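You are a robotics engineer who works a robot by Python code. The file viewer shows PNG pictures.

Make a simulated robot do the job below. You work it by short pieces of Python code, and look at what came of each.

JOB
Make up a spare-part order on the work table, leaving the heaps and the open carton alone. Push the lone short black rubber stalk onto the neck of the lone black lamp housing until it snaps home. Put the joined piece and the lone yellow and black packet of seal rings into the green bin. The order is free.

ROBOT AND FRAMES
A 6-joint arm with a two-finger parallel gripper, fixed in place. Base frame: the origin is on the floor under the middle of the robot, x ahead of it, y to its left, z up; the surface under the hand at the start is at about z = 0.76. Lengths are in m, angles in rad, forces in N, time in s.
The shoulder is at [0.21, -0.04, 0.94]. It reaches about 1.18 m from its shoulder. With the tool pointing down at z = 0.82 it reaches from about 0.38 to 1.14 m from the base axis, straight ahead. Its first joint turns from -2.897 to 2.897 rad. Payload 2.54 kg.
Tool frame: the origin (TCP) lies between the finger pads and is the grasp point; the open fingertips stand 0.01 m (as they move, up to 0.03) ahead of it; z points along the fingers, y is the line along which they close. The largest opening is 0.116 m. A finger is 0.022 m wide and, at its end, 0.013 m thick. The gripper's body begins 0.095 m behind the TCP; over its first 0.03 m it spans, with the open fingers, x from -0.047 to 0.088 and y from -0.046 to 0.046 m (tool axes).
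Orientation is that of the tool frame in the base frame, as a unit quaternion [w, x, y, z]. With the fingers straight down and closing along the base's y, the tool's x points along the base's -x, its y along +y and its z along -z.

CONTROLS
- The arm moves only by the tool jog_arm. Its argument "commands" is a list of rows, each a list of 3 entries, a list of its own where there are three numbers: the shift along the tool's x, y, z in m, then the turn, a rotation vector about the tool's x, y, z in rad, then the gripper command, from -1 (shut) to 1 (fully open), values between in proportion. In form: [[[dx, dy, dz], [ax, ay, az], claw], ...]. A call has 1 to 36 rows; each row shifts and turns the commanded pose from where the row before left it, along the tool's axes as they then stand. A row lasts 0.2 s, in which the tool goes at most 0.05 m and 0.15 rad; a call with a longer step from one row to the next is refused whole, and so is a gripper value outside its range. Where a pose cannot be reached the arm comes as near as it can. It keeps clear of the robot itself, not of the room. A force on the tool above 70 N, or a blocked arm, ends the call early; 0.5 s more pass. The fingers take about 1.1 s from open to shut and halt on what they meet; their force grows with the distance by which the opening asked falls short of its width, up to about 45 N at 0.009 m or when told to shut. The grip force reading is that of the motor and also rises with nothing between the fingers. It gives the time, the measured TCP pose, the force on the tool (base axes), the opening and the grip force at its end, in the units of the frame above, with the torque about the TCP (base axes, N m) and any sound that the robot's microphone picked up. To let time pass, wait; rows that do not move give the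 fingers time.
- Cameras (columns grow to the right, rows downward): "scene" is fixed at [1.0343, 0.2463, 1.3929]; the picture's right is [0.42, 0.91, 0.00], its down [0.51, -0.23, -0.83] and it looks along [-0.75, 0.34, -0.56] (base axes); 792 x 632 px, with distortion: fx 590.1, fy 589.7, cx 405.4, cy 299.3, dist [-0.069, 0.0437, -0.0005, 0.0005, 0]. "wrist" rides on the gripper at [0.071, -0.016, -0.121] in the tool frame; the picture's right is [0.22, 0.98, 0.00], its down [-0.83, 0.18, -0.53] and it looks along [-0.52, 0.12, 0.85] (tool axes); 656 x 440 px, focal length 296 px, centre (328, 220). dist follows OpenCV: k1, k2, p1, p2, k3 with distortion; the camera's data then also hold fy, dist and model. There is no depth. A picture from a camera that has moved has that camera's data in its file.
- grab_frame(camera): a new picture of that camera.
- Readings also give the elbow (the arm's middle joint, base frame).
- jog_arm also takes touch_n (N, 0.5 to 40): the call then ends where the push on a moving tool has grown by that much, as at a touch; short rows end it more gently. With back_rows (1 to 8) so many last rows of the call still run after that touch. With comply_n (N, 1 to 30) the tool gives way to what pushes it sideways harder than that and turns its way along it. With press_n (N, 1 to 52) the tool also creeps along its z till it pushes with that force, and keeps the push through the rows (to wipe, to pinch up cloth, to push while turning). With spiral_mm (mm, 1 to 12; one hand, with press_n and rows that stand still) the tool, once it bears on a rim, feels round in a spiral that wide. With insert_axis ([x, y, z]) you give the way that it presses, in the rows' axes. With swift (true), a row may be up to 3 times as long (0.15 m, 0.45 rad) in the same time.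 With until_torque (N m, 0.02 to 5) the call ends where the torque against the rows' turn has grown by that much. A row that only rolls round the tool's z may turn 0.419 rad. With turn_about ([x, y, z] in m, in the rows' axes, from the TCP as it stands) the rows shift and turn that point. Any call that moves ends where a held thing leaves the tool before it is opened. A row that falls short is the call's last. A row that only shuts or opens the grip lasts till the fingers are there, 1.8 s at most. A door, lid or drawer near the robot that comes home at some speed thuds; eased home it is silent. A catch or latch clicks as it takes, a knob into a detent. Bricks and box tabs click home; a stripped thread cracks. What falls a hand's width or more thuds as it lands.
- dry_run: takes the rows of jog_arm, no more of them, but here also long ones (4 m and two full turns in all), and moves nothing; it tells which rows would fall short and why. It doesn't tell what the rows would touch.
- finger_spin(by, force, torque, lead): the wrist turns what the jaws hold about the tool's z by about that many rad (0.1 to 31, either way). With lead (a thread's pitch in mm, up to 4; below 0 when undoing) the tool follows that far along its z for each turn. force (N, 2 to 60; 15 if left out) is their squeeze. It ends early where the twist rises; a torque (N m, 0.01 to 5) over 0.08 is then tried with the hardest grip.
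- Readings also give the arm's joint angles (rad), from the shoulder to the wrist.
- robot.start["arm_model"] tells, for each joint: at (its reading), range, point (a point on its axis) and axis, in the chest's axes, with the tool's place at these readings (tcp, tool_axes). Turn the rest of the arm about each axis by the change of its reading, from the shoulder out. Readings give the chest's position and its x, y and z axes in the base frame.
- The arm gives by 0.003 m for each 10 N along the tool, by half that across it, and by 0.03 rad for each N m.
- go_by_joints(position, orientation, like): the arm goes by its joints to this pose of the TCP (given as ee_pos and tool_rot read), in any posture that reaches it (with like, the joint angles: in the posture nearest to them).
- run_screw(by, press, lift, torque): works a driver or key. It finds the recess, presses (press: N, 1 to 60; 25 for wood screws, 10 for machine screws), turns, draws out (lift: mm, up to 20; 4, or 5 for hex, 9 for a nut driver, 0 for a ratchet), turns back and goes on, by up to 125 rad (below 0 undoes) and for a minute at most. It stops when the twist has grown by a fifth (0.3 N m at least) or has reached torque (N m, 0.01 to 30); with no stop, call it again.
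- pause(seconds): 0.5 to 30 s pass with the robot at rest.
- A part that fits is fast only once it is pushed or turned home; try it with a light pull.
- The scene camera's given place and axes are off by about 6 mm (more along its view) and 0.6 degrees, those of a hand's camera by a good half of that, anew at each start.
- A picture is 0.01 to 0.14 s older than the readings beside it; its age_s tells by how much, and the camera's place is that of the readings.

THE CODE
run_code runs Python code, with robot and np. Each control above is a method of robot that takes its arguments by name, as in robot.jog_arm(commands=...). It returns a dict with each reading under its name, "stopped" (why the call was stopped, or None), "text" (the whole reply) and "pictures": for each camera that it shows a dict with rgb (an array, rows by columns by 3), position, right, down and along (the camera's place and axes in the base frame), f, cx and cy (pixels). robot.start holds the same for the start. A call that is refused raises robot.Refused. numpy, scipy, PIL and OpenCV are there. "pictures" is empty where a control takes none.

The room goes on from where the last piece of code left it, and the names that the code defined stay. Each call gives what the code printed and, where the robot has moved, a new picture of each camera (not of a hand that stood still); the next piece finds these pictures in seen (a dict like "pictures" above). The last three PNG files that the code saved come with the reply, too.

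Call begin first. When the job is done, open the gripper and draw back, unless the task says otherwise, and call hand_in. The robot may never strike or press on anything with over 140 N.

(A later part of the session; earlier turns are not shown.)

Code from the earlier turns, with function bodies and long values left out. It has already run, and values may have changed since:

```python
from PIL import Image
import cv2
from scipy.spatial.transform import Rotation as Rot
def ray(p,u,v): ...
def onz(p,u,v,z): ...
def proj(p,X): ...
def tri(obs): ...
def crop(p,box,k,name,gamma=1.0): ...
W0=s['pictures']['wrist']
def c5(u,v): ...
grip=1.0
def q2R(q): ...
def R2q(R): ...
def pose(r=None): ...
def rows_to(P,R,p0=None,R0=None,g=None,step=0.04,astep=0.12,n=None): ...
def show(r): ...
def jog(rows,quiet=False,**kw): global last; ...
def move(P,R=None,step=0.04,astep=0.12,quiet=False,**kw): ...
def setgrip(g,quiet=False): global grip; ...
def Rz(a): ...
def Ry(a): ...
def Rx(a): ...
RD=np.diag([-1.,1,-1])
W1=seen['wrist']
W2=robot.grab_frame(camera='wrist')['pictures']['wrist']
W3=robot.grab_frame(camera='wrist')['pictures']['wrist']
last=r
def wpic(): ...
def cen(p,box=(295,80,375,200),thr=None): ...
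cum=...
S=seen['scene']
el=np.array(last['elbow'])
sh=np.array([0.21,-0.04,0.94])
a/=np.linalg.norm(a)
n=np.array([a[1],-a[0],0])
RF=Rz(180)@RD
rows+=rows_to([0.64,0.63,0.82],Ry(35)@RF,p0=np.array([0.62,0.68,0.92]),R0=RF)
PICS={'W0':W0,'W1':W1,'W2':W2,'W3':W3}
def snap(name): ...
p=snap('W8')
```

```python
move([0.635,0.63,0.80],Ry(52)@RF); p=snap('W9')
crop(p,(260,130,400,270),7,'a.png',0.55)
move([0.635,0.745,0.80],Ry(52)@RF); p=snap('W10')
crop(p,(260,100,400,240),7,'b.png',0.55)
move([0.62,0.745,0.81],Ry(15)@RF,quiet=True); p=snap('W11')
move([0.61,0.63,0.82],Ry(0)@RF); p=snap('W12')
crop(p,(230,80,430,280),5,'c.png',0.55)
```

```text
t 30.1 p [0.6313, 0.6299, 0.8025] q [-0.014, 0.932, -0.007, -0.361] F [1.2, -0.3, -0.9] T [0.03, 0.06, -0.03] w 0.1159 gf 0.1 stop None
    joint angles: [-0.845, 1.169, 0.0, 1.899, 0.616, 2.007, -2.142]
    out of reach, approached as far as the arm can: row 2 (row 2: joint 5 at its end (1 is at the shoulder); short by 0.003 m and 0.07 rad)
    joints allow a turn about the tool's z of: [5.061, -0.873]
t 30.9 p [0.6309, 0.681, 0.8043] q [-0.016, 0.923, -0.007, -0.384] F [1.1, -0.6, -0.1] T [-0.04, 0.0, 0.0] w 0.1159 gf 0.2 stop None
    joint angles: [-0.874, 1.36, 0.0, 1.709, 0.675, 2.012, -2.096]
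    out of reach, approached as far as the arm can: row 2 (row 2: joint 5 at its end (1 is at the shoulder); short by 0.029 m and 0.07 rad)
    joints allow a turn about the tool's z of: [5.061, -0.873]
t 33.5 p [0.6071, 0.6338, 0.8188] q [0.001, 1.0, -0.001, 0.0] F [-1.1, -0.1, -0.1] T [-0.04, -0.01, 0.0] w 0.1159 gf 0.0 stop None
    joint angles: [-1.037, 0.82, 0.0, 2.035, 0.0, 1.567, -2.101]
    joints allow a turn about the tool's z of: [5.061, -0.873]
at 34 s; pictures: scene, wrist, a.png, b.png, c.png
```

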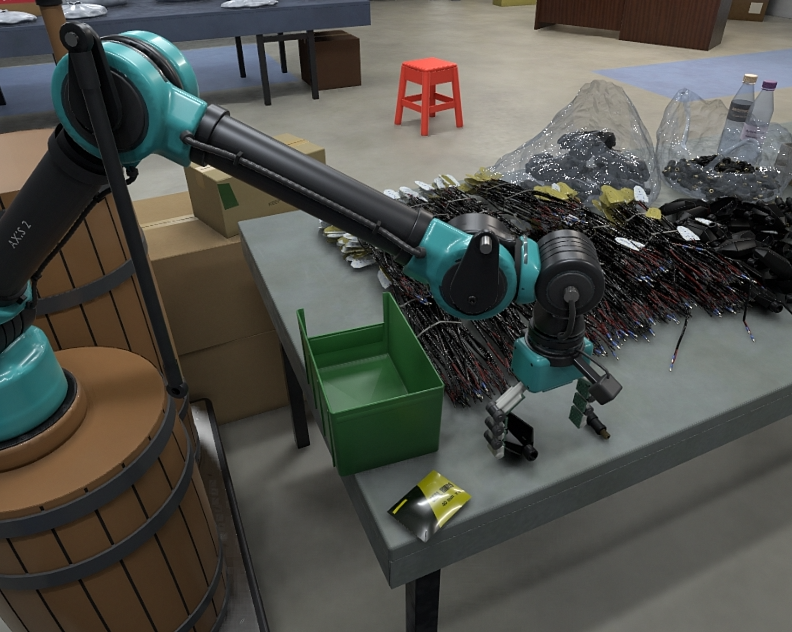

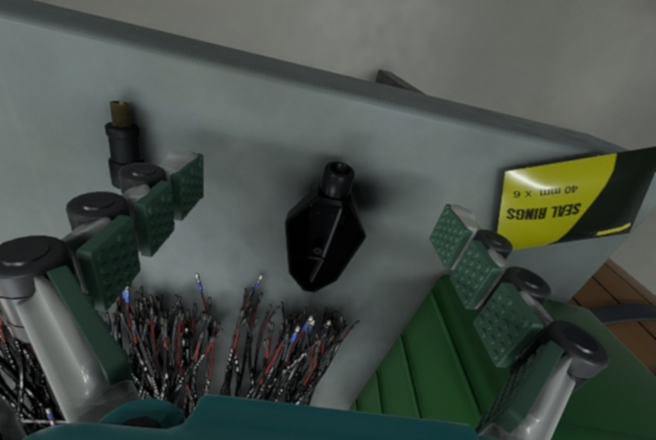

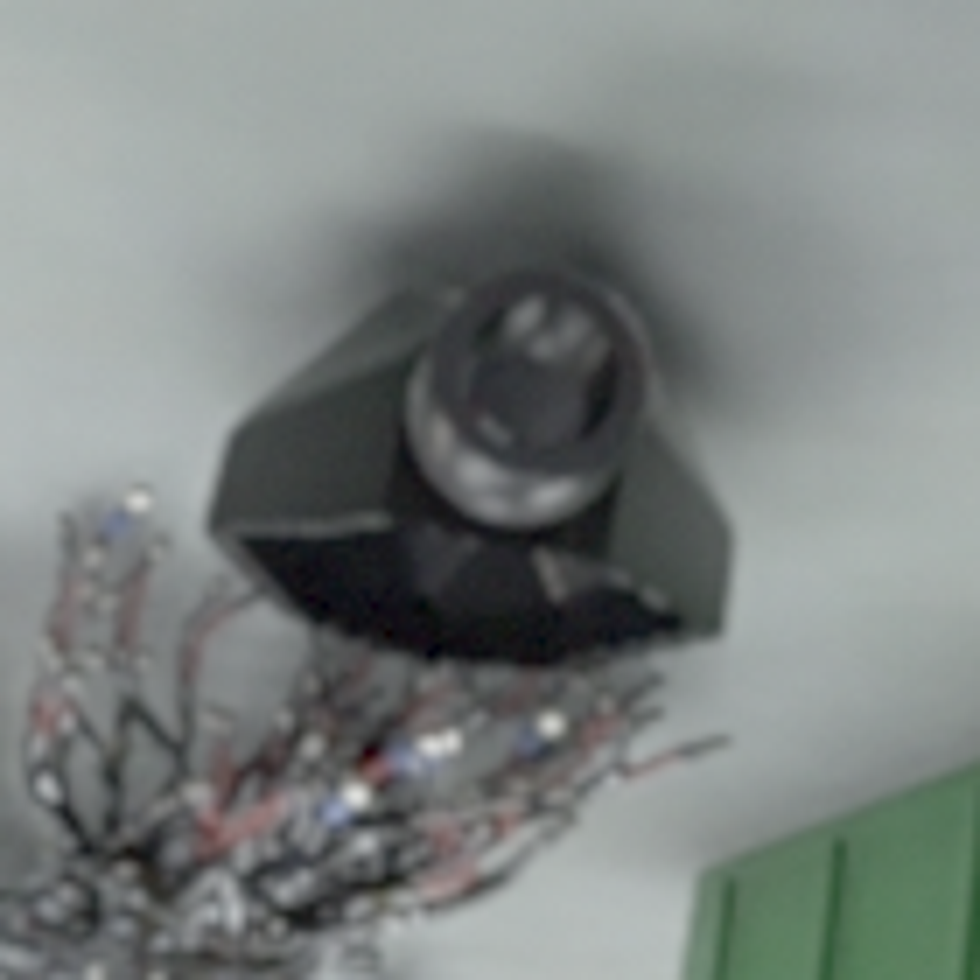

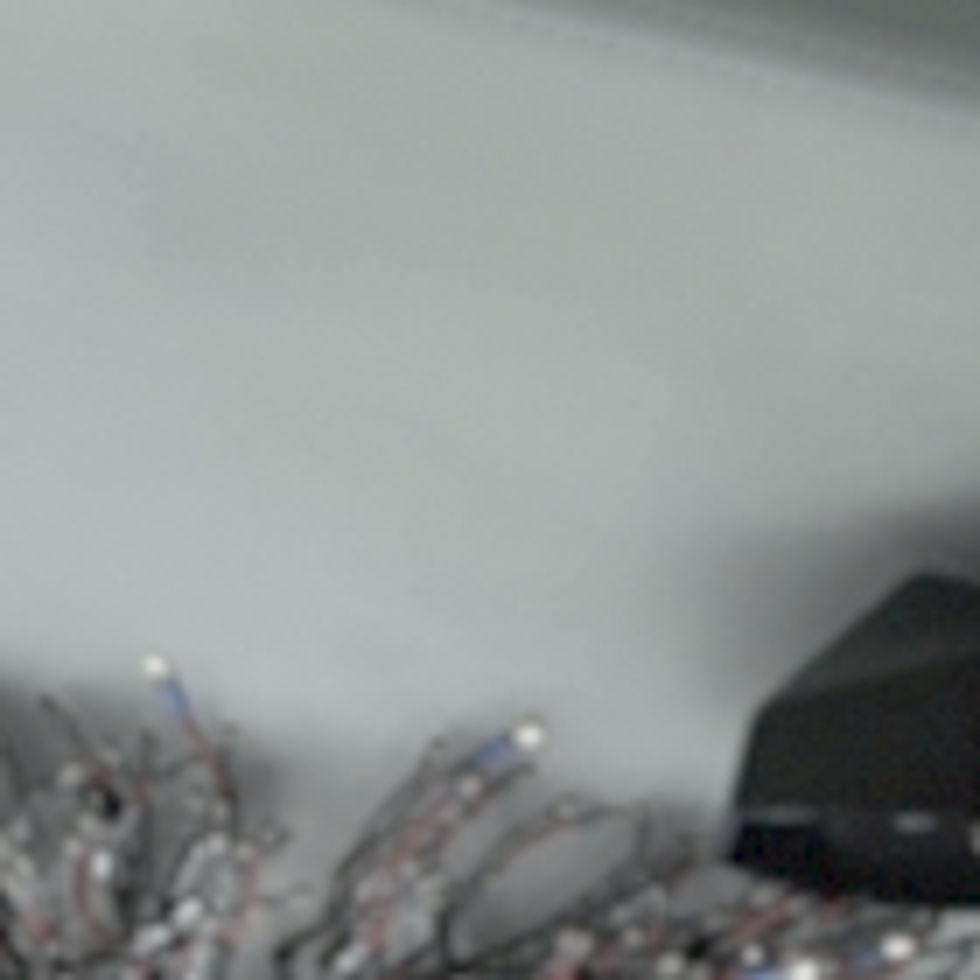

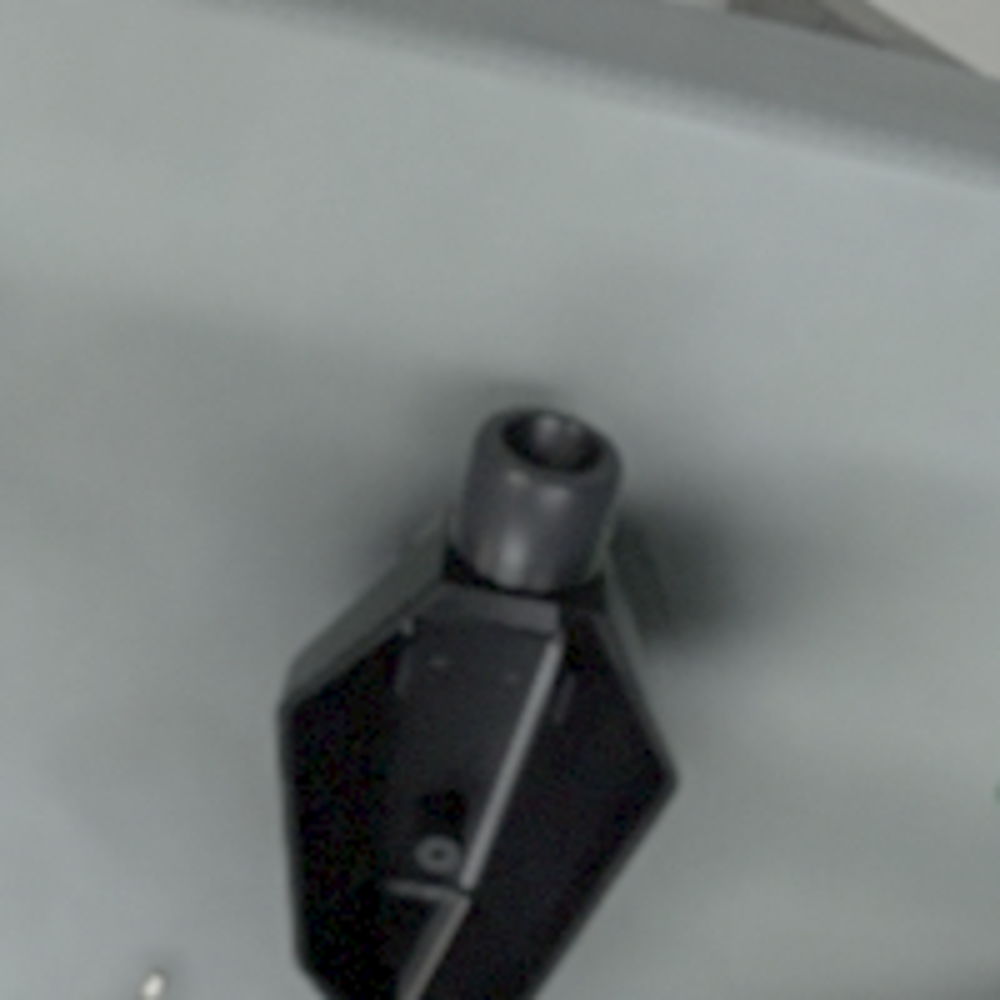

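```python
def safe(P,R=None,**kw):
    if R is None: R=pose()[1]
    t=robot.dry_run(commands=rows_to(P,R,step=0.04,astep=0.12)[:36])['text']
    if 'every row is in reach' not in t:
        print('NOT MOVED:',t); raise RuntimeError('unreachable')
    return move(P,R,**kw)
def roll(a):
    n=int(np.ceil(abs(np.radians(a))/0.4)); return jog([[[0,0,0],[0,0,np.radians(a)/n],grip]]*n,quiet=True)
safe([0.60,0.72,0.87],RF,quiet=True); roll(90)
RL=Rz(90)@RD
safe([0.605,0.75,0.815],Rx(15)@RL); p=snap('W13'); print(pose()[1][:,2])
crop(p,(250,90,410,250),6,'a.png',0.55)
safe([0.60,0.70,0.87],RL,quiet=True); roll(90); roll(90)
RR=Rz(-90)@RD
safe([0.595,0.63,0.825],Rx(-15)@RR); p=snap('W14')
crop(p,(230,80,470,280),5,'b.png',0.55)
safe([0.605,0.745,0.81],RR); p=snap('W15')
crop(p,(250,90,410,250),6,'c.png',0.55)
```

```text
t 37.0 p [0.607, 0.7488, 0.8147] q [-0.094, 0.702, -0.7, -0.092] F [-0.9, 0.5, 0.4] T [0.03, 0.0, 0.01] w 0.1159 gf 0.0 stop None
    joint angles: [-1.07, 0.934, 0.0, 1.963, 0.127, 1.335, -0.52]
    joints allow a turn about the tool's z of: [3.491, -2.443]
[ 0.0024  0.2607 -0.9654]
t 41.8 p [0.5946, 0.6308, 0.8227] q [0.094, 0.701, 0.701, -0.089] F [0.6, 0.1, 0.2] T [-0.02, 0.03, -0.01] w 0.1159 gf 0.1 stop None
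    joint angles: [-1.089, 0.932, 0.0, 1.939, -0.127, 1.796, 2.644]
    joints allow a turn about the tool's z of: [0.349, -5.585]
t 42.8 p [0.6073, 0.745, 0.8132] q [0.002, 0.707, 0.707, -0.006] F [-0.7, 0.6, -0.9] T [-0.02, 0.01, 0.0] w 0.1159 gf 0.0 stop None
    joint angles: [-1.101, 1.089, 0.0, 1.789, 0.003, 1.581, 2.672]
    joints allow a turn about the tool's z of: [0.349, -5.585]
at 43 s; pictures: scene, wrist, a.png, b.png, c.png
```

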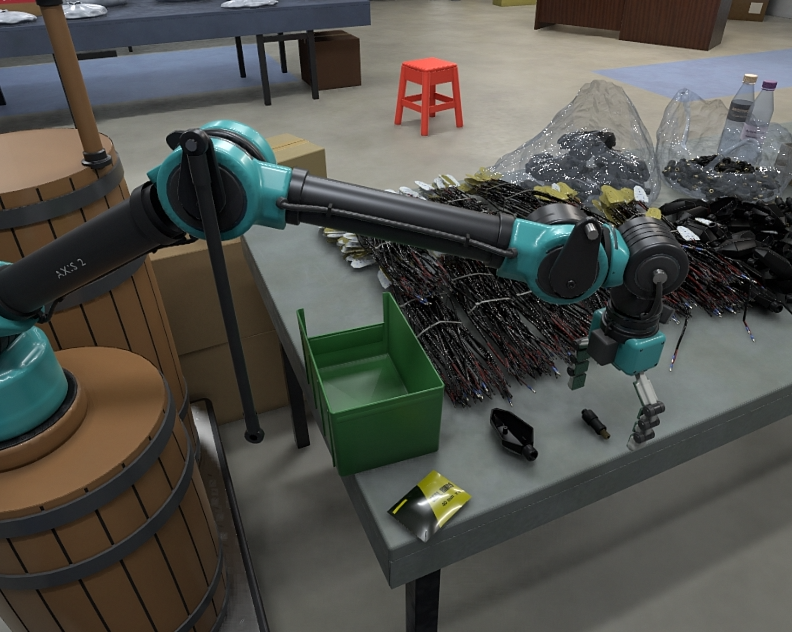

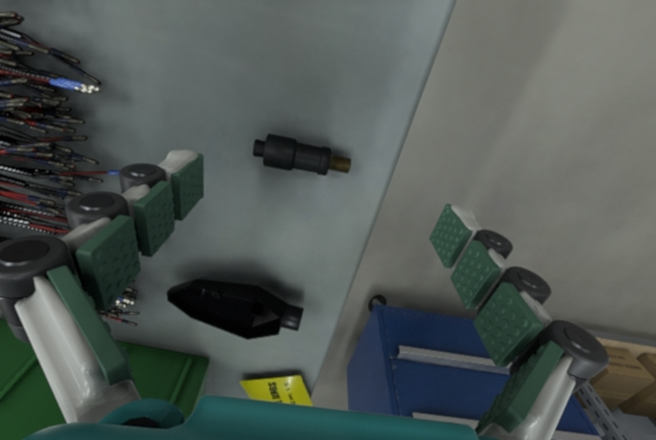

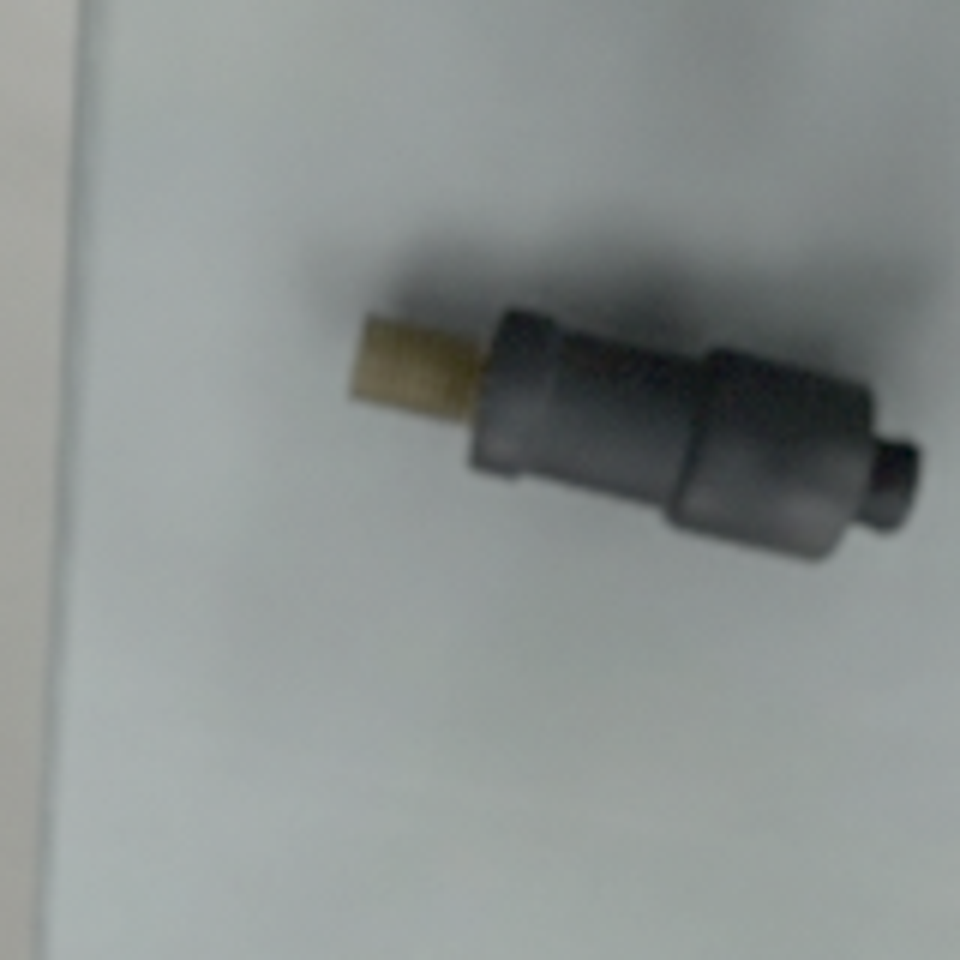

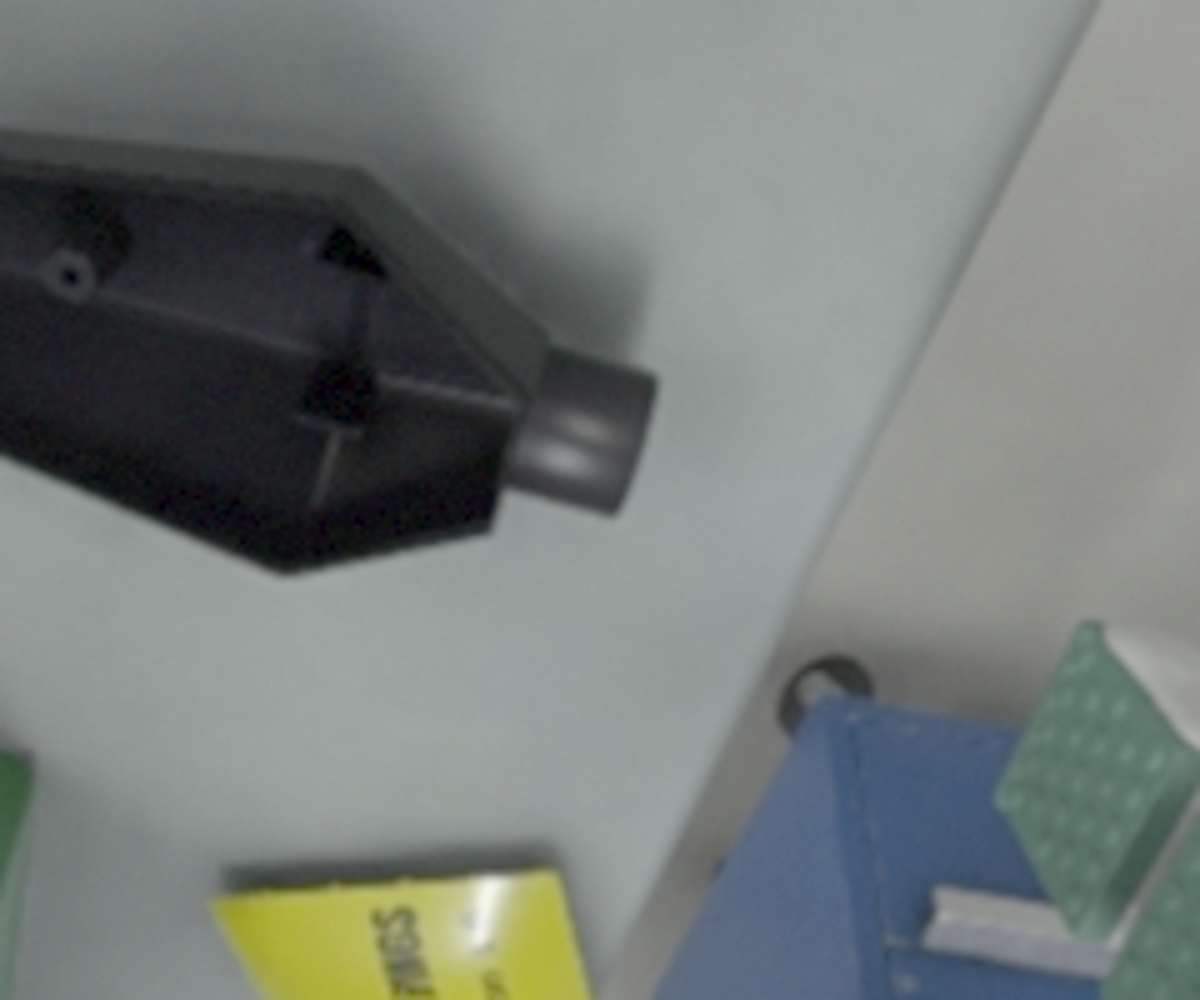

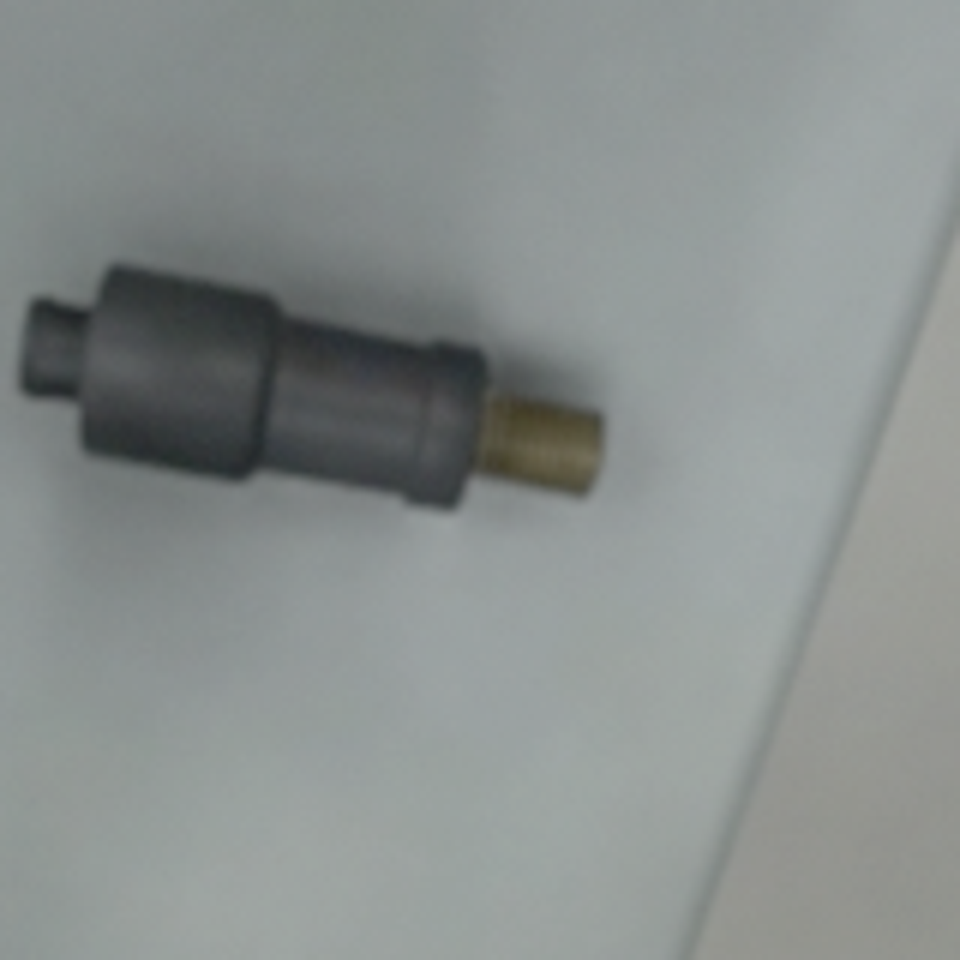

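```python
from scipy import ndimage as ndi
from scipy.optimize import least_squares
from scipy.spatial import ConvexHull
def cam_adj(p,dm,dp=None):
    # dm: mount error in camera axes (mm, deg); dp: pose error in base axes (mm, deg)
    C=np.stack([p['right'],p['down'],p['along']],1); U,_,Vt=np.linalg.svd(C); C=U@Vt
    pos=np.array(p['position'])+C@dm[:3]*1e-3
    C=C@Rot.from_rotvec(np.radians(dm[3:6])).as_matrix()
    if dp is not None:
        pos=pos+dp[:3]*1e-3; C=Rot.from_rotvec(np.radians(dp[3:6])).as_matrix()@C
    q=dict(p); q.update(position=pos,right=C[:,0],down=C[:,1],along=C[:,2]); return q
TH=np.linspace(0,2*np.pi,32,endpoint=False)
def ring(a,r): return np.stack([np.full(32,a),r*np.cos(TH),r*np.sin(TH)],1)
def cyl(a0,a1,r,c=0):
    if c==0: return np.vstack([ring(a0,r),ring(a1,r)])
    return np.vstack([ring(a0,r-c),ring(a0+c,r),ring(a1-c,r),ring(a1,r-c)])
def stalk_pieces(g):
    l1,l2,l3,l4,l5,r0,r1,r2,r3,r4,r5=g
    return [cyl(0,2.5,r0,0.5),cyl(1,l1+1,r1),cyl(l1,l2,r2,0.8),cyl(l2-1,l3+1,r3),cyl(l3,l4,r4,0.6),cyl(l4-1,l5,r5)]
def hous_pieces(g):
    rn=g[0]; V=[]
    for a,w,h,m,b,d in np.reshape(g[1:25],(4,6)):
        for sg in (1,-1): V+=[[a,sg*w,h],[a,sg*w,m],[a,sg*b,d]]
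    V+=[[g[25],0,g[26]],[g[25],0,g[27]]]
    return [cyl(0,g[1]+1,rn,0.5),np.array(V)]
def frame(x):
    # x: pos mm, yaw, pitch, roll deg ; own x axis = a
    return np.array(x[:3])*1e-3,Rz(x[3])@Ry(x[4])@Rx(x[5] if len(x)>5 else 0)
def place(pieces,x):
    o,R=frame(x); return [o+(P*1e-3)@R.T for P in pieces]
def hull2(uv):
    i=cv2.convexHull(uv.astype(np.float32),returnPoints=False)[:,0]; H=uv[i]
    if np.sum(H[:,0]*np.roll(H[:,1],-1)-H[:,1]*np.roll(H[:,0],-1))<0: H=H[::-1]
    return H
def sdist(H,pts):
    e=np.roll(H,-1,0)-H; L=np.linalg.norm(e,axis=1); k=L>1e-3
    n=np.stack([e[k,1],-e[k,0]],1)/L[k,None]
    return (pts@n.T-(H[k]*n).sum(1)).max(1)
def usd(p,pieces,pts): return np.min([sdist(hull2(proj(p,P)),pts) for P in pieces],0)
def outline(p,pieces,ds=2.0):
    Hs=[hull2(proj(p,P)) for P in pieces]; O=[];N=[]
    for i,H in enumerate(Hs):
        Hc=np.vstack([H,H[:1]]); e=np.diff(Hc,axis=0); L=np.linalg.norm(e,axis=1); cs=np.r_[0,np.cumsum(L)]
        t=np.arange(0.3,cs[-1],ds); j=np.searchsorted(cs,t,side='right')-1
        pt=Hc[j]+e[j]*((t-cs[j])/L[j])[:,None]; n=np.stack([e[j,1],-e[j,0]],1)/L[j,None]
        ok=np.ones(len(t),bool)
        for k,G in enumerate(Hs):
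            if k!=i: ok&=sdist(G,pt)>0.7
        O.append(pt[ok]);N.append(n[ok])
    return np.vstack(O),np.vstack(N)
FM=np.zeros((440,656),np.uint8)
for poly in ([(0,232),(62,232),(62,192),(118,186),(118,160),(160,158),(170,146),(208,148),(208,205),(176,245),(143,280),(134,380),(140,395),(0,440)],[(425,238),(444,200),(478,205),(515,232),(555,275),(612,340),(656,440),(470,440),(478,365),(448,290)],[(0,440),(140,395),(200,392),(480,420),(480,440)]):
    cv2.fillPoly(FM,[np.array(poly,np.int32)],1)
def edges(p,pieces,rad,ds=2.0,mask=FM,mino=45):
    if '_b' not in p: p['_b']=ndi.gaussian_filter(p['rgb'][...,2].astype(float)*0.7+p['rgb'][...,1]*0.3,0.6)
    B=p['_b']; h,w=B.shape
    O,N=outline(p,pieces,ds); t=np.arange(-rad-2,rad+2.01,0.25)
    Q=O[:,None]+N[:,None]*t[None,:,None]
    I=ndi.map_coordinates(B,[Q[...,1],Q[...,0]],order=1,mode='nearest')
    G=I[:,8:]-I[:,:-8]; tt=t[4:-4]
    out=[]
    for i in range(len(O)):
        j=4+np.argmax(G[i,4:-4])
        if G[i,j]<12: continue
        ww=np.clip(G[i,j-4:j+5]-0.6*G[i,j],0,None); x=(ww*tt[j-4:j+5]).sum()/ww.sum()
        q=O[i]+N[i]*x
        if not(3<q[0]<w-4 and 3<q[1]<h-4): continue
        if mask is not None and mask.shape==B.shape and mask[int(q[1]),int(q[0])]: continue
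        if I[i,min(j+12,len(t)-1)]<mino: continue
        out.append(q)
    return np.array(out).reshape(-1,2)
def overlay(p,sets,k=5,pad=12,gamma=0.55,pts=None,box=None):
    O=np.vstack([outline(p,s_,0.7)[0] for s_ in sets])
    if box is None: box=(int(O[:,0].min()-pad),int(O[:,1].min()-pad),int(O[:,0].max()+pad),int(O[:,1].max()+pad))
    a=(255*(p['rgb']/255.)**gamma).astype(np.uint8)
    im=Image.fromarray(a).crop(box); a=np.array(im.resize((im.width*k,im.height*k),Image.BICUBIC))
    for u,v in O: cv2.circle(a,(int(round((u+.5-box[0])*k-.5)),int(round((v+.5-box[1])*k-.5))),1,(255,60,60),-1)
    if pts is not None:
        for u,v in pts: cv2.circle(a,(int(round((u+.5-box[0])*k-.5)),int(round((v+.5-box[1])*k-.5))),1,(60,255,60),-1)
    return Image.fromarray(a)
def sheet(ims,name,W=1500):
    x=y=hh=0;pos=[]
    for im in ims:
        if x+im.width>W: x=0;y+=hh;hh=0
        pos.append((x,y));x+=im.width+4;hh=max(hh,im.height+4)
    S_=Image.new('RGB',(W,y+hh))
    for im,q in zip(ims,pos): S_.paste(im,q)
    S_.save(name)
P=PICS
print('spigot tip',tri([(P['W13'],250+912/6,90+490/6),(P['W15'],250+25/6,90+345/6),(P['W3'],220+630/5,60+158/5),(P['W7'],232,159),(P['W6'],348,221)]))
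print('stud end',tri([(P['W13'],250+360/6,90+358/6),(P['W15'],250+595/6,90+455/6),(P['W3'],220+533/5,60+570/5),(P['W7'],236.5,91),(P['W6'],290,210)]))
print('neck',tri([(P['W8'],230+533/5,80+503/5),(P['W9'],260+538/7,130+372/7),(P['W12'],230+551/5,80+445/5),(P['W14'],230+635/5,80+445/5),(P['W6'],326,60)]))
print('boss',tri([(P['W2'],220+611/5,40+248/5),(P['W12'],230+437/5,80+855/5),(P['W14'],230+70/5,80+276/5),(P['W6'],419.5,80.5)]))
print('wide -y',tri([(P['W2'],220+361/5,40+480/5),(P['W12'],230+678/5,80+782/5),(P['W14'],230+285/5,80+575/5),(P['W6'],395,28)]))
print('tip',tri([(P['W7'],366,245),(P['W12'],313,291),(P['W15'],167,295),(P['W6'],469,88)]))
```

```text
spigot tip (array([0.5629, 0.7516, 0.7635]), [np.float64(0.0011608694906419174), np.float64(0.0028346487687808935), np.float64(0.0013719299217724284), np.float64(0.0031467150784293602), np.float64(0.0018548665498302837)])
stud end (array([0.6189, 0.7518, 0.7614]), [np.float64(0.0005775918596578425), np.float64(0.0012051215290180889), np.float64(0.001952899666961246), np.float64(0.0013091161707493174), np.float64(0.0013980675077063956)])
neck (array([0.6125, 0.6265, 0.7786]), [np.float64(0.0013486682609788077), np.float64(0.0016932017494561155), np.float64(0.001083511647041182), np.float64(0.0012337980547097215), np.float64(0.0029091246543033592)])
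boss (array([0.5427, 0.6246, 0.7656]), [np.float64(8.881338941421552e-05), np.float64(0.0019307038143244351), np.float64(0.001101009801141815), np.float64(0.0023557839469152365)])
wide -y (array([0.5737, 0.5987, 0.7822]), [np.float64(0.0005181921297420705), np.float64(0.0016209707620494737), np.float64(0.0009742681217128787), np.float64(0.0021120302876097507)])
tip (array([0.5076, 0.621 , 0.7715]), [np.float64(0.0011772572328423742), np.float64(0.0019021563712704392), np.float64(0.0024430434545954153), np.float64(0.0023790970527476064)])
at 43 s; pictures: none, as the robot has not moved
```

```python
import time
names=['W1','W2','W3','W4','W5','W6','W7','W8','W9','W10','W11','W12','W13','W14','W15']
gs0=np.array([6.5,24,40,44.5,56,4.8,4.3,9.3,7.3,8.3,4.2]); xs0=np.array([562.9,751.6,763.5,0,2.0])
gh0=np.array([8.3, 12,10,6,-4,5,-10, 38,25,4,-5,9,-23, 82,18,0,-8,7,-23, 100,6,-3,-8,2,-14, 105,-5,-10]); xh0=np.array([612.5,626.5,778.6,183,0,0])
th0=np.r_[np.zeros(6),gs0,xs0,gh0,xh0,np.zeros(6*len(names))]
sg=np.r_[[3.5]*3,[.35]*3,[2]*11,[5]*3,5,3,[2],[5]*27,[5]*3,5,8,3,np.tile([.8,.8,.8,.08,.08,.08],len(names))]
def unpack(th): return th[:6],th[6:17],th[17:22],th[22:50],th[50:56],th[56:].reshape(-1,6)
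def models(th):
    dm,gs,xs,gh,xh,dp=unpack(th)
    return place(stalk_pieces(gs),xs),place(hous_pieces(gh),xh)
def getE(th,rad):
    dm,gs,xs,gh,xh,dp=unpack(th); M=models(th); E=[]
    for i,n in enumerate(names):
        q=cam_adj(P[n],dm,dp[i]); e=[]
        for m in M:
            c=(np.vstack(m)-q['position'])@q['along']
            e.append(edges(q,m,rad,ds=2.5) if c.min()>0.03 else np.zeros((0,2)))
        P[n]['_b']=q['_b']; E.append(e)
    return E
def res(th,E):
    dm,gs,xs,gh,xh,dp=unpack(th); M=models(th); r=[]
    for i,n in enumerate(names):
        q=cam_adj(P[n],dm,dp[i])
        for m,e in zip(M,E[i]):
            if len(e):
                d=usd(q,m,e); r.append(np.sign(d)*np.sqrt(2*np.log1p((d/FS)**2/2))*FS/0.7)
    return np.r_[np.concatenate(r),(th-th0)/sg]
def spars(E):
    rows=[]
    for i in range(len(names)):
        for k,e in enumerate(E[i]):
            m=np.zeros(len(th0),bool); m[:6]=1; m[56+6*i:62+6*i]=1
            m[slice(6,22) if k==0 else slice(22,56)]=1; rows+= [m]*len(e)
    return np.vstack([np.array(rows),np.eye(len(th0),dtype=bool)])
def gn(th,E,it=4):
    Sp=spars(E)
    groups=[[j] for j in range(6)]+[[22+j]+([6+j] if j<16 else []) for j in range(34)]+[list(range(56+j,len(th),6)) for j in range(6)]
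    lam=1e-3
    for _ in range(it):
        r0=res(th,E); J=np.zeros((len(r0),len(th)))
        for g in groups:
            t=th.copy(); t[g]+=0.02; d=(res(t,E)-r0)/0.02
            for j in g: J[:,j]=d*Sp[:,j]
        A=J.T@J; b=J.T@r0
        for k in range(6):
            st=-np.linalg.solve(A+lam*np.diag(np.diag(A)),b)
            if (res(th+st,E)**2).sum()<(r0**2).sum(): th=th+st; lam/=5; break
            lam*=8
    return th,A,(res(th,E)**2).mean()
th=th0.copy(); t0=time.time()
for rad,FS in ((7,3),(5,2),(3,1),(2,0.6),(2,0.5)):
    E=getE(th,rad); th,A,c=gn(th,E); print(rad,c,sum(len(x) for e in E for x in e),time.time()-t0)
dm,gs,xs,gh,xh,dp=unpack(th); sd=np.sqrt(np.diag(np.linalg.inv(A)))
print('dm',dm,sd[:6]);print('gs',gs);print('xs',xs,sd[17:22]);print('gh',gh[0],gh[1:25].reshape(4,6),gh[25:]);print('xh',xh,sd[50:56]);print(dp)
M=models(th)
sheet([overlay(cam_adj(P[n],dm,dp[names.index(n)]),[M[1]],k=4,pts=E[names.index(n)][1]) for n in ['W2','W6','W7','W8','W9','W10','W12','W14','W15']],'a.png')
sheet([overlay(cam_adj(P[n],dm,dp[names.index(n)]),[M[0]],k=5,pts=E[names.index(n)][0]) for n in ['W3','W6','W7','W8','W11','W13','W15']],'b.png')
```

```text
7 1.8442174204405055 1968 6.351979494094849
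5 0.8374230384900107 2055 12.57507061958313
3 0.4306770805930429 2036 19.076728343963623
2 0.25150900335067794 2022 25.138633728027344
2 0.22410692580839614 2011 31.865843772888184
dm [ 0.1643  4.6293  1.1355  0.229   0.3404 -0.1575] [0.3266 0.5388 0.7563 0.0708 0.0816 0.101 ]
gs [ 6.3807 22.5425 37.6589 42.7587 55.0652  4.2617  4.5519  8.967   7.3429
  8.0135  4.3948]
xs [563.2565 750.8628 772.3011   0.3158   2.4461] [0.3241 0.315  0.7638 0.1489 0.1981]
gh 8.644608557357653 [[ 13.4338   9.5281  11.0022   6.5138  -2.9039 -16.9243]
 [ 36.7274  25.3111  11.8318   2.7808  15.6413 -10.6553]
 [ 82.4657  17.3057  12.4272   9.2178   4.8257 -20.3228]
 [ 99.753    4.3884  12.9345   8.9813   0.0874 -21.3324]] [100.0749  12.9206 -10.    ]
xh [612.6737 626.1068 783.8389 180.5091   8.8628  -0.1999] [0.2693 0.2869 0.7401 0.1278 0.5694 0.2816]
[[ 0.817  -0.2251  0.6838 -0.0149 -0.027  -0.0414]
 [-0.0165 -0.0986 -0.6225  0.0014  0.0017  0.0575]
 [ 0.1897 -0.3263  0.0795  0.0244 -0.0321 -0.0798]
 [-1.0626  0.2789 -0.3948  0.0559  0.0079 -0.0823]
 [ 1.0903 -0.1452  0.1892 -0.027   0.0094 -0.05  ]
 [ 0.0215 -0.7195 -0.2797  0.1717 -0.0085  0.1199]
 [ 0.3341  1.3775  0.7567  0.0785  0.0646  0.0058]
 [ 0.272  -0.2257  0.7128  0.0083  0.024   0.0498]
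 [-0.3074  0.0509 -0.0148 -0.0528  0.0233  0.1016]
 [-0.8554  1.6108  1.0247 -0.0395  0.1244 -0.0662]
 [-0.4137  0.2901 -1.1455  0.0582  0.0696  0.0016]
 [ 1.3629  0.1783  1.1825  0.1145 -0.0056  0.0485]
 [-0.039   0.7813 -0.2137  0.0267 -0.0168  0.0245]
 [ 0.1102  0.6127 -0.1909  0.0447  0.0228  0.0064]
 [ 0.2068  1.1943  0.7858 -0.065   0.0596  0.0358]]
at 43 s; pictures: b.png
```

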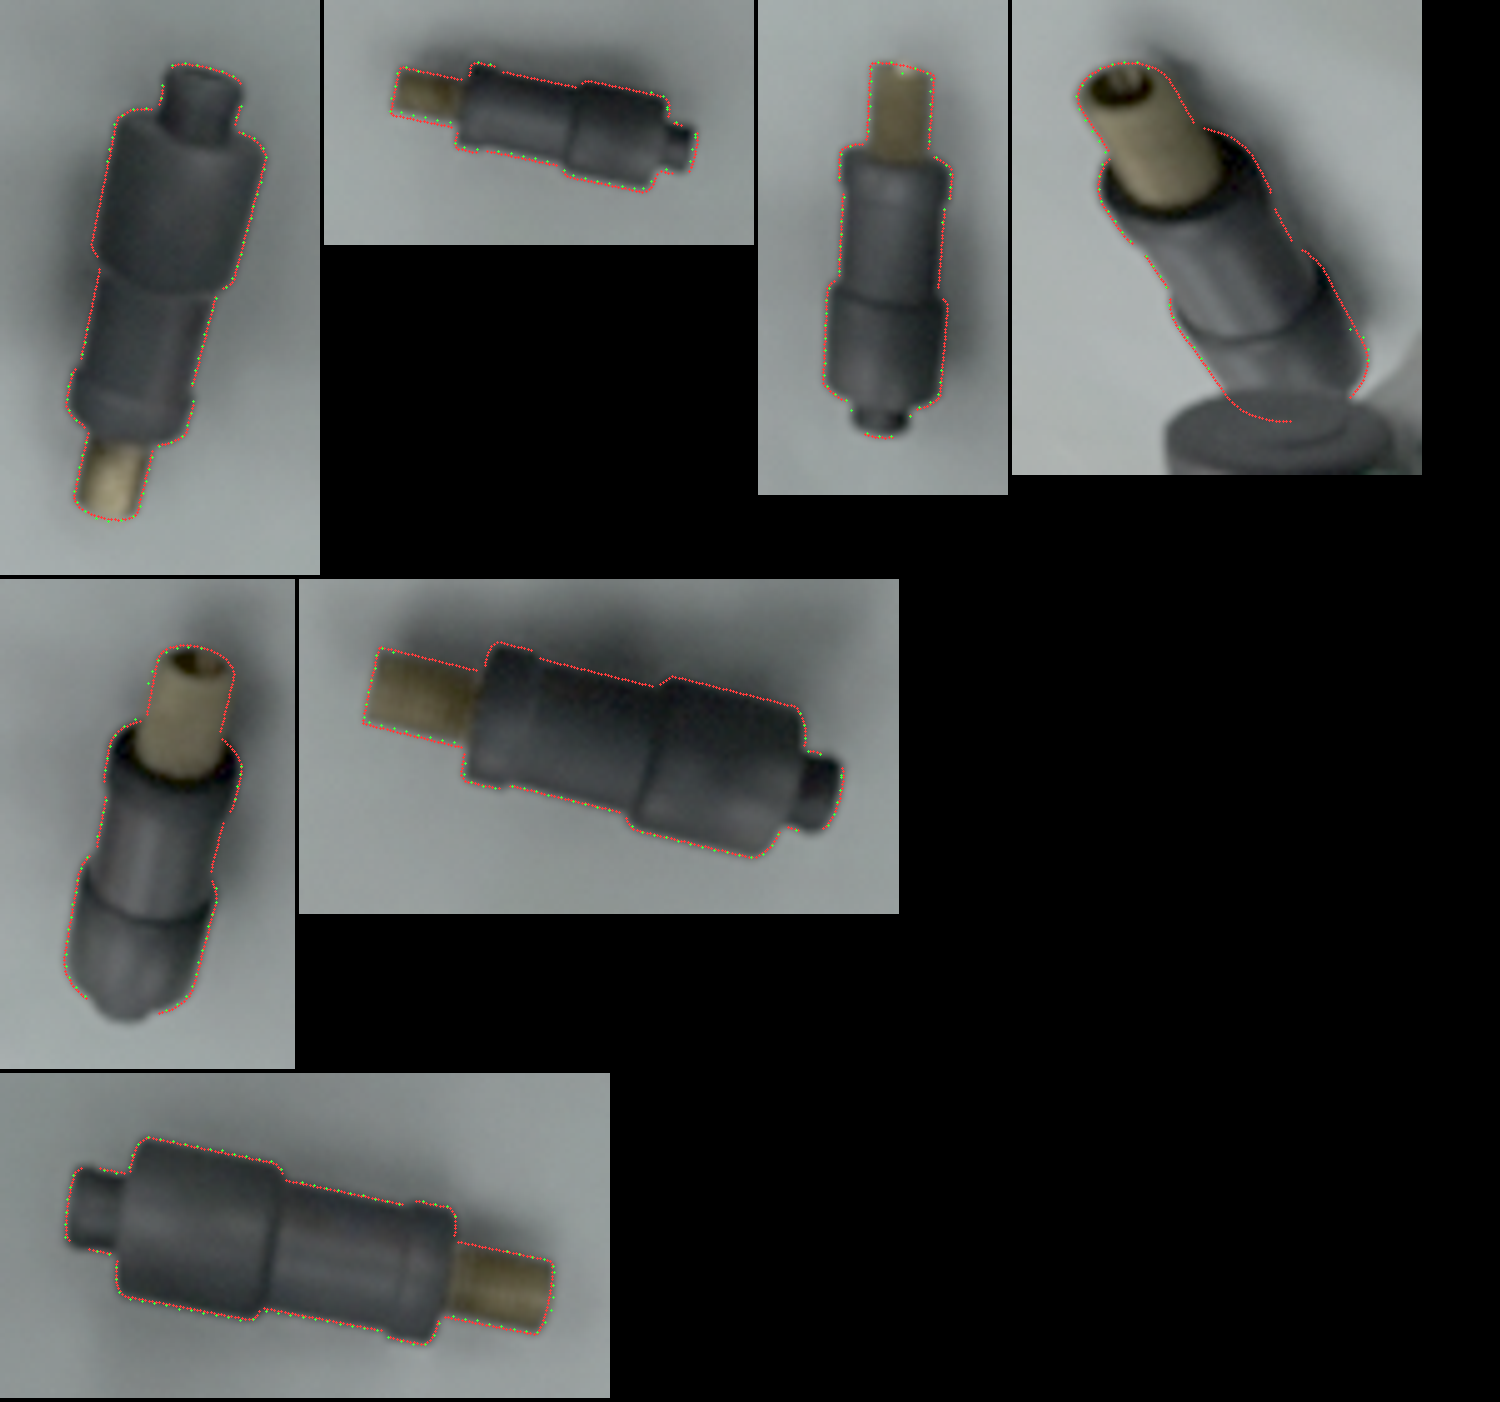

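View /workdir/runs/start0/a.png

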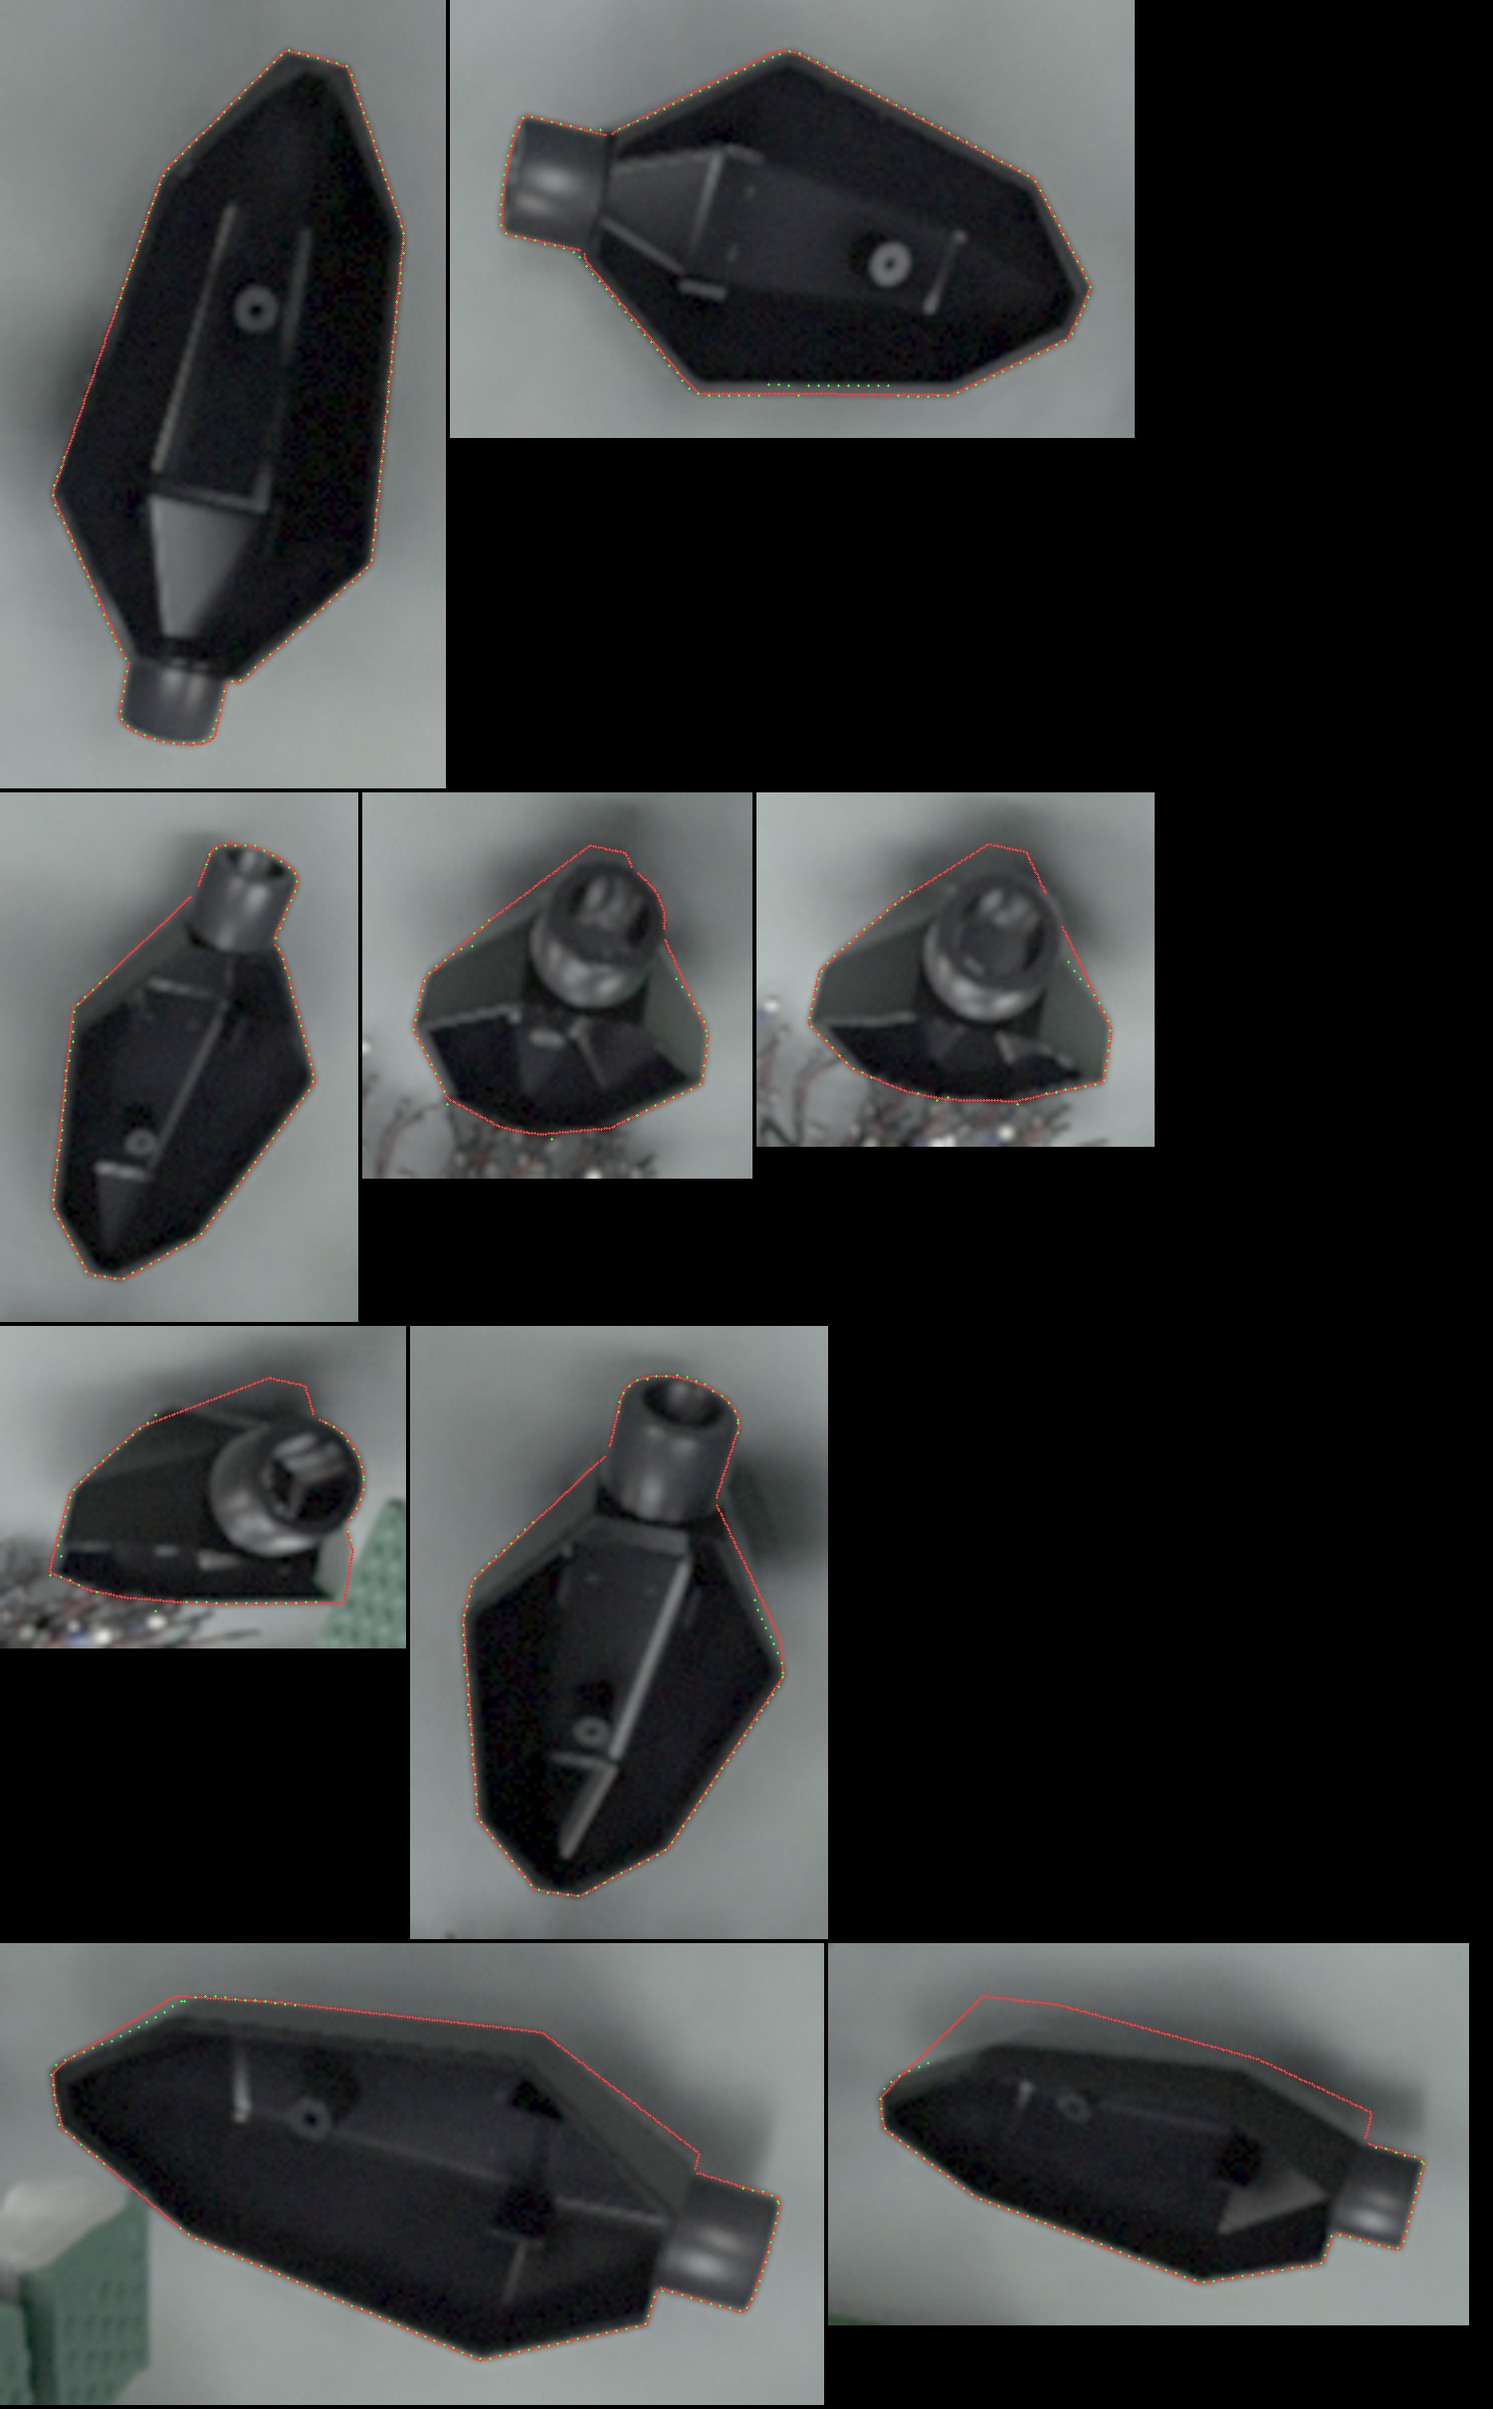

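```python
gh1=np.array([8.6, 13.4,9.5,11.3,-2,4,-8, 36.7,25.3,11.5,2.5,9.5,-16, 82.4,17.3,11.5,6,6.5,-9.5, 99.8,4.4,11.5,9,2,6, 100,11.5,7])
th0[22:50]=gh1; th[22:50]=gh1; th[54]=8.0; th0[54]=8.0; sg[22:50]=1.5
edges.__defaults__=(2.0,FM,32)
for rad,FS in ((3,1),(2,0.6),(2,0.5)):
    E=getE(th,rad); th,A,c=gn(th,E); print(rad,c,sum(len(x) for e in E for x in e))
dm,gs,xs,gh,xh,dp=unpack(th); sd=np.sqrt(np.diag(np.linalg.inv(A)))
print('dm',dm);print('gs',gs);print('xs',xs);print('gh',gh[0],gh[1:25].reshape(4,6),gh[25:]);print('xh',xh)
M=models(th); print('low',[min(x[:,2].min() for x in m) for m in M])
C={n:cam_adj(P[n],dm,dp[i]) for i,n in enumerate(names)}
ims=[]
for n in ['W8','W9','W10','W12']:
    u,v=proj(C[n],xh[:3]*1e-3)[0].astype(int); box=(u-22,v-22,u+22,v+22)
    ims.append(overlay(C[n],[place([ring(0,5.25)],xh)],k=8,box=box,gamma=0.45))
    ims.append(Image.fromarray((255*(P[n]['rgb']/255.)**0.45).astype(np.uint8)).crop(box).resize((352,352),Image.BICUBIC))
ims+=[overlay(C[n],[M[1]],k=4) for n in ['W10','W14','W15']]
sheet(ims,'b.png')
```

```text
3 0.26007075402161123 2253
2 0.19532095394600274 2253
2 0.1749995106313637 2248
dm [ 0.4157  3.8548  1.5946  0.0513  0.2731 -0.3219]
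gs [ 6.2857 22.3955 37.4115 42.5688 54.8455  4.4482  4.5008  8.9379  7.3167
  7.9843  4.3072]
xs [563.4602 750.7331 772.2037   0.4223   2.3054]
gh 8.589109267454273 [[ 13.5339   9.3457  11.1723  -2.3681   3.8669  -7.8272]
 [ 36.7107  25.1867  11.7354   1.9923  10.4445 -16.6413]
 [ 82.1992  17.2204  12.1026   4.4209   5.8805  -8.9616]
 [ 99.7801   4.29    12.3414   7.6692   2.       6.    ]] [99.7434 12.5534  7.    ]
xh [612.9526 626.4532 783.752  180.6072   8.5463  -0.5058]
low [np.float64(0.7624043840672976), np.float64(0.7617493792264433)]
at 43 s; pictures: b.png
```

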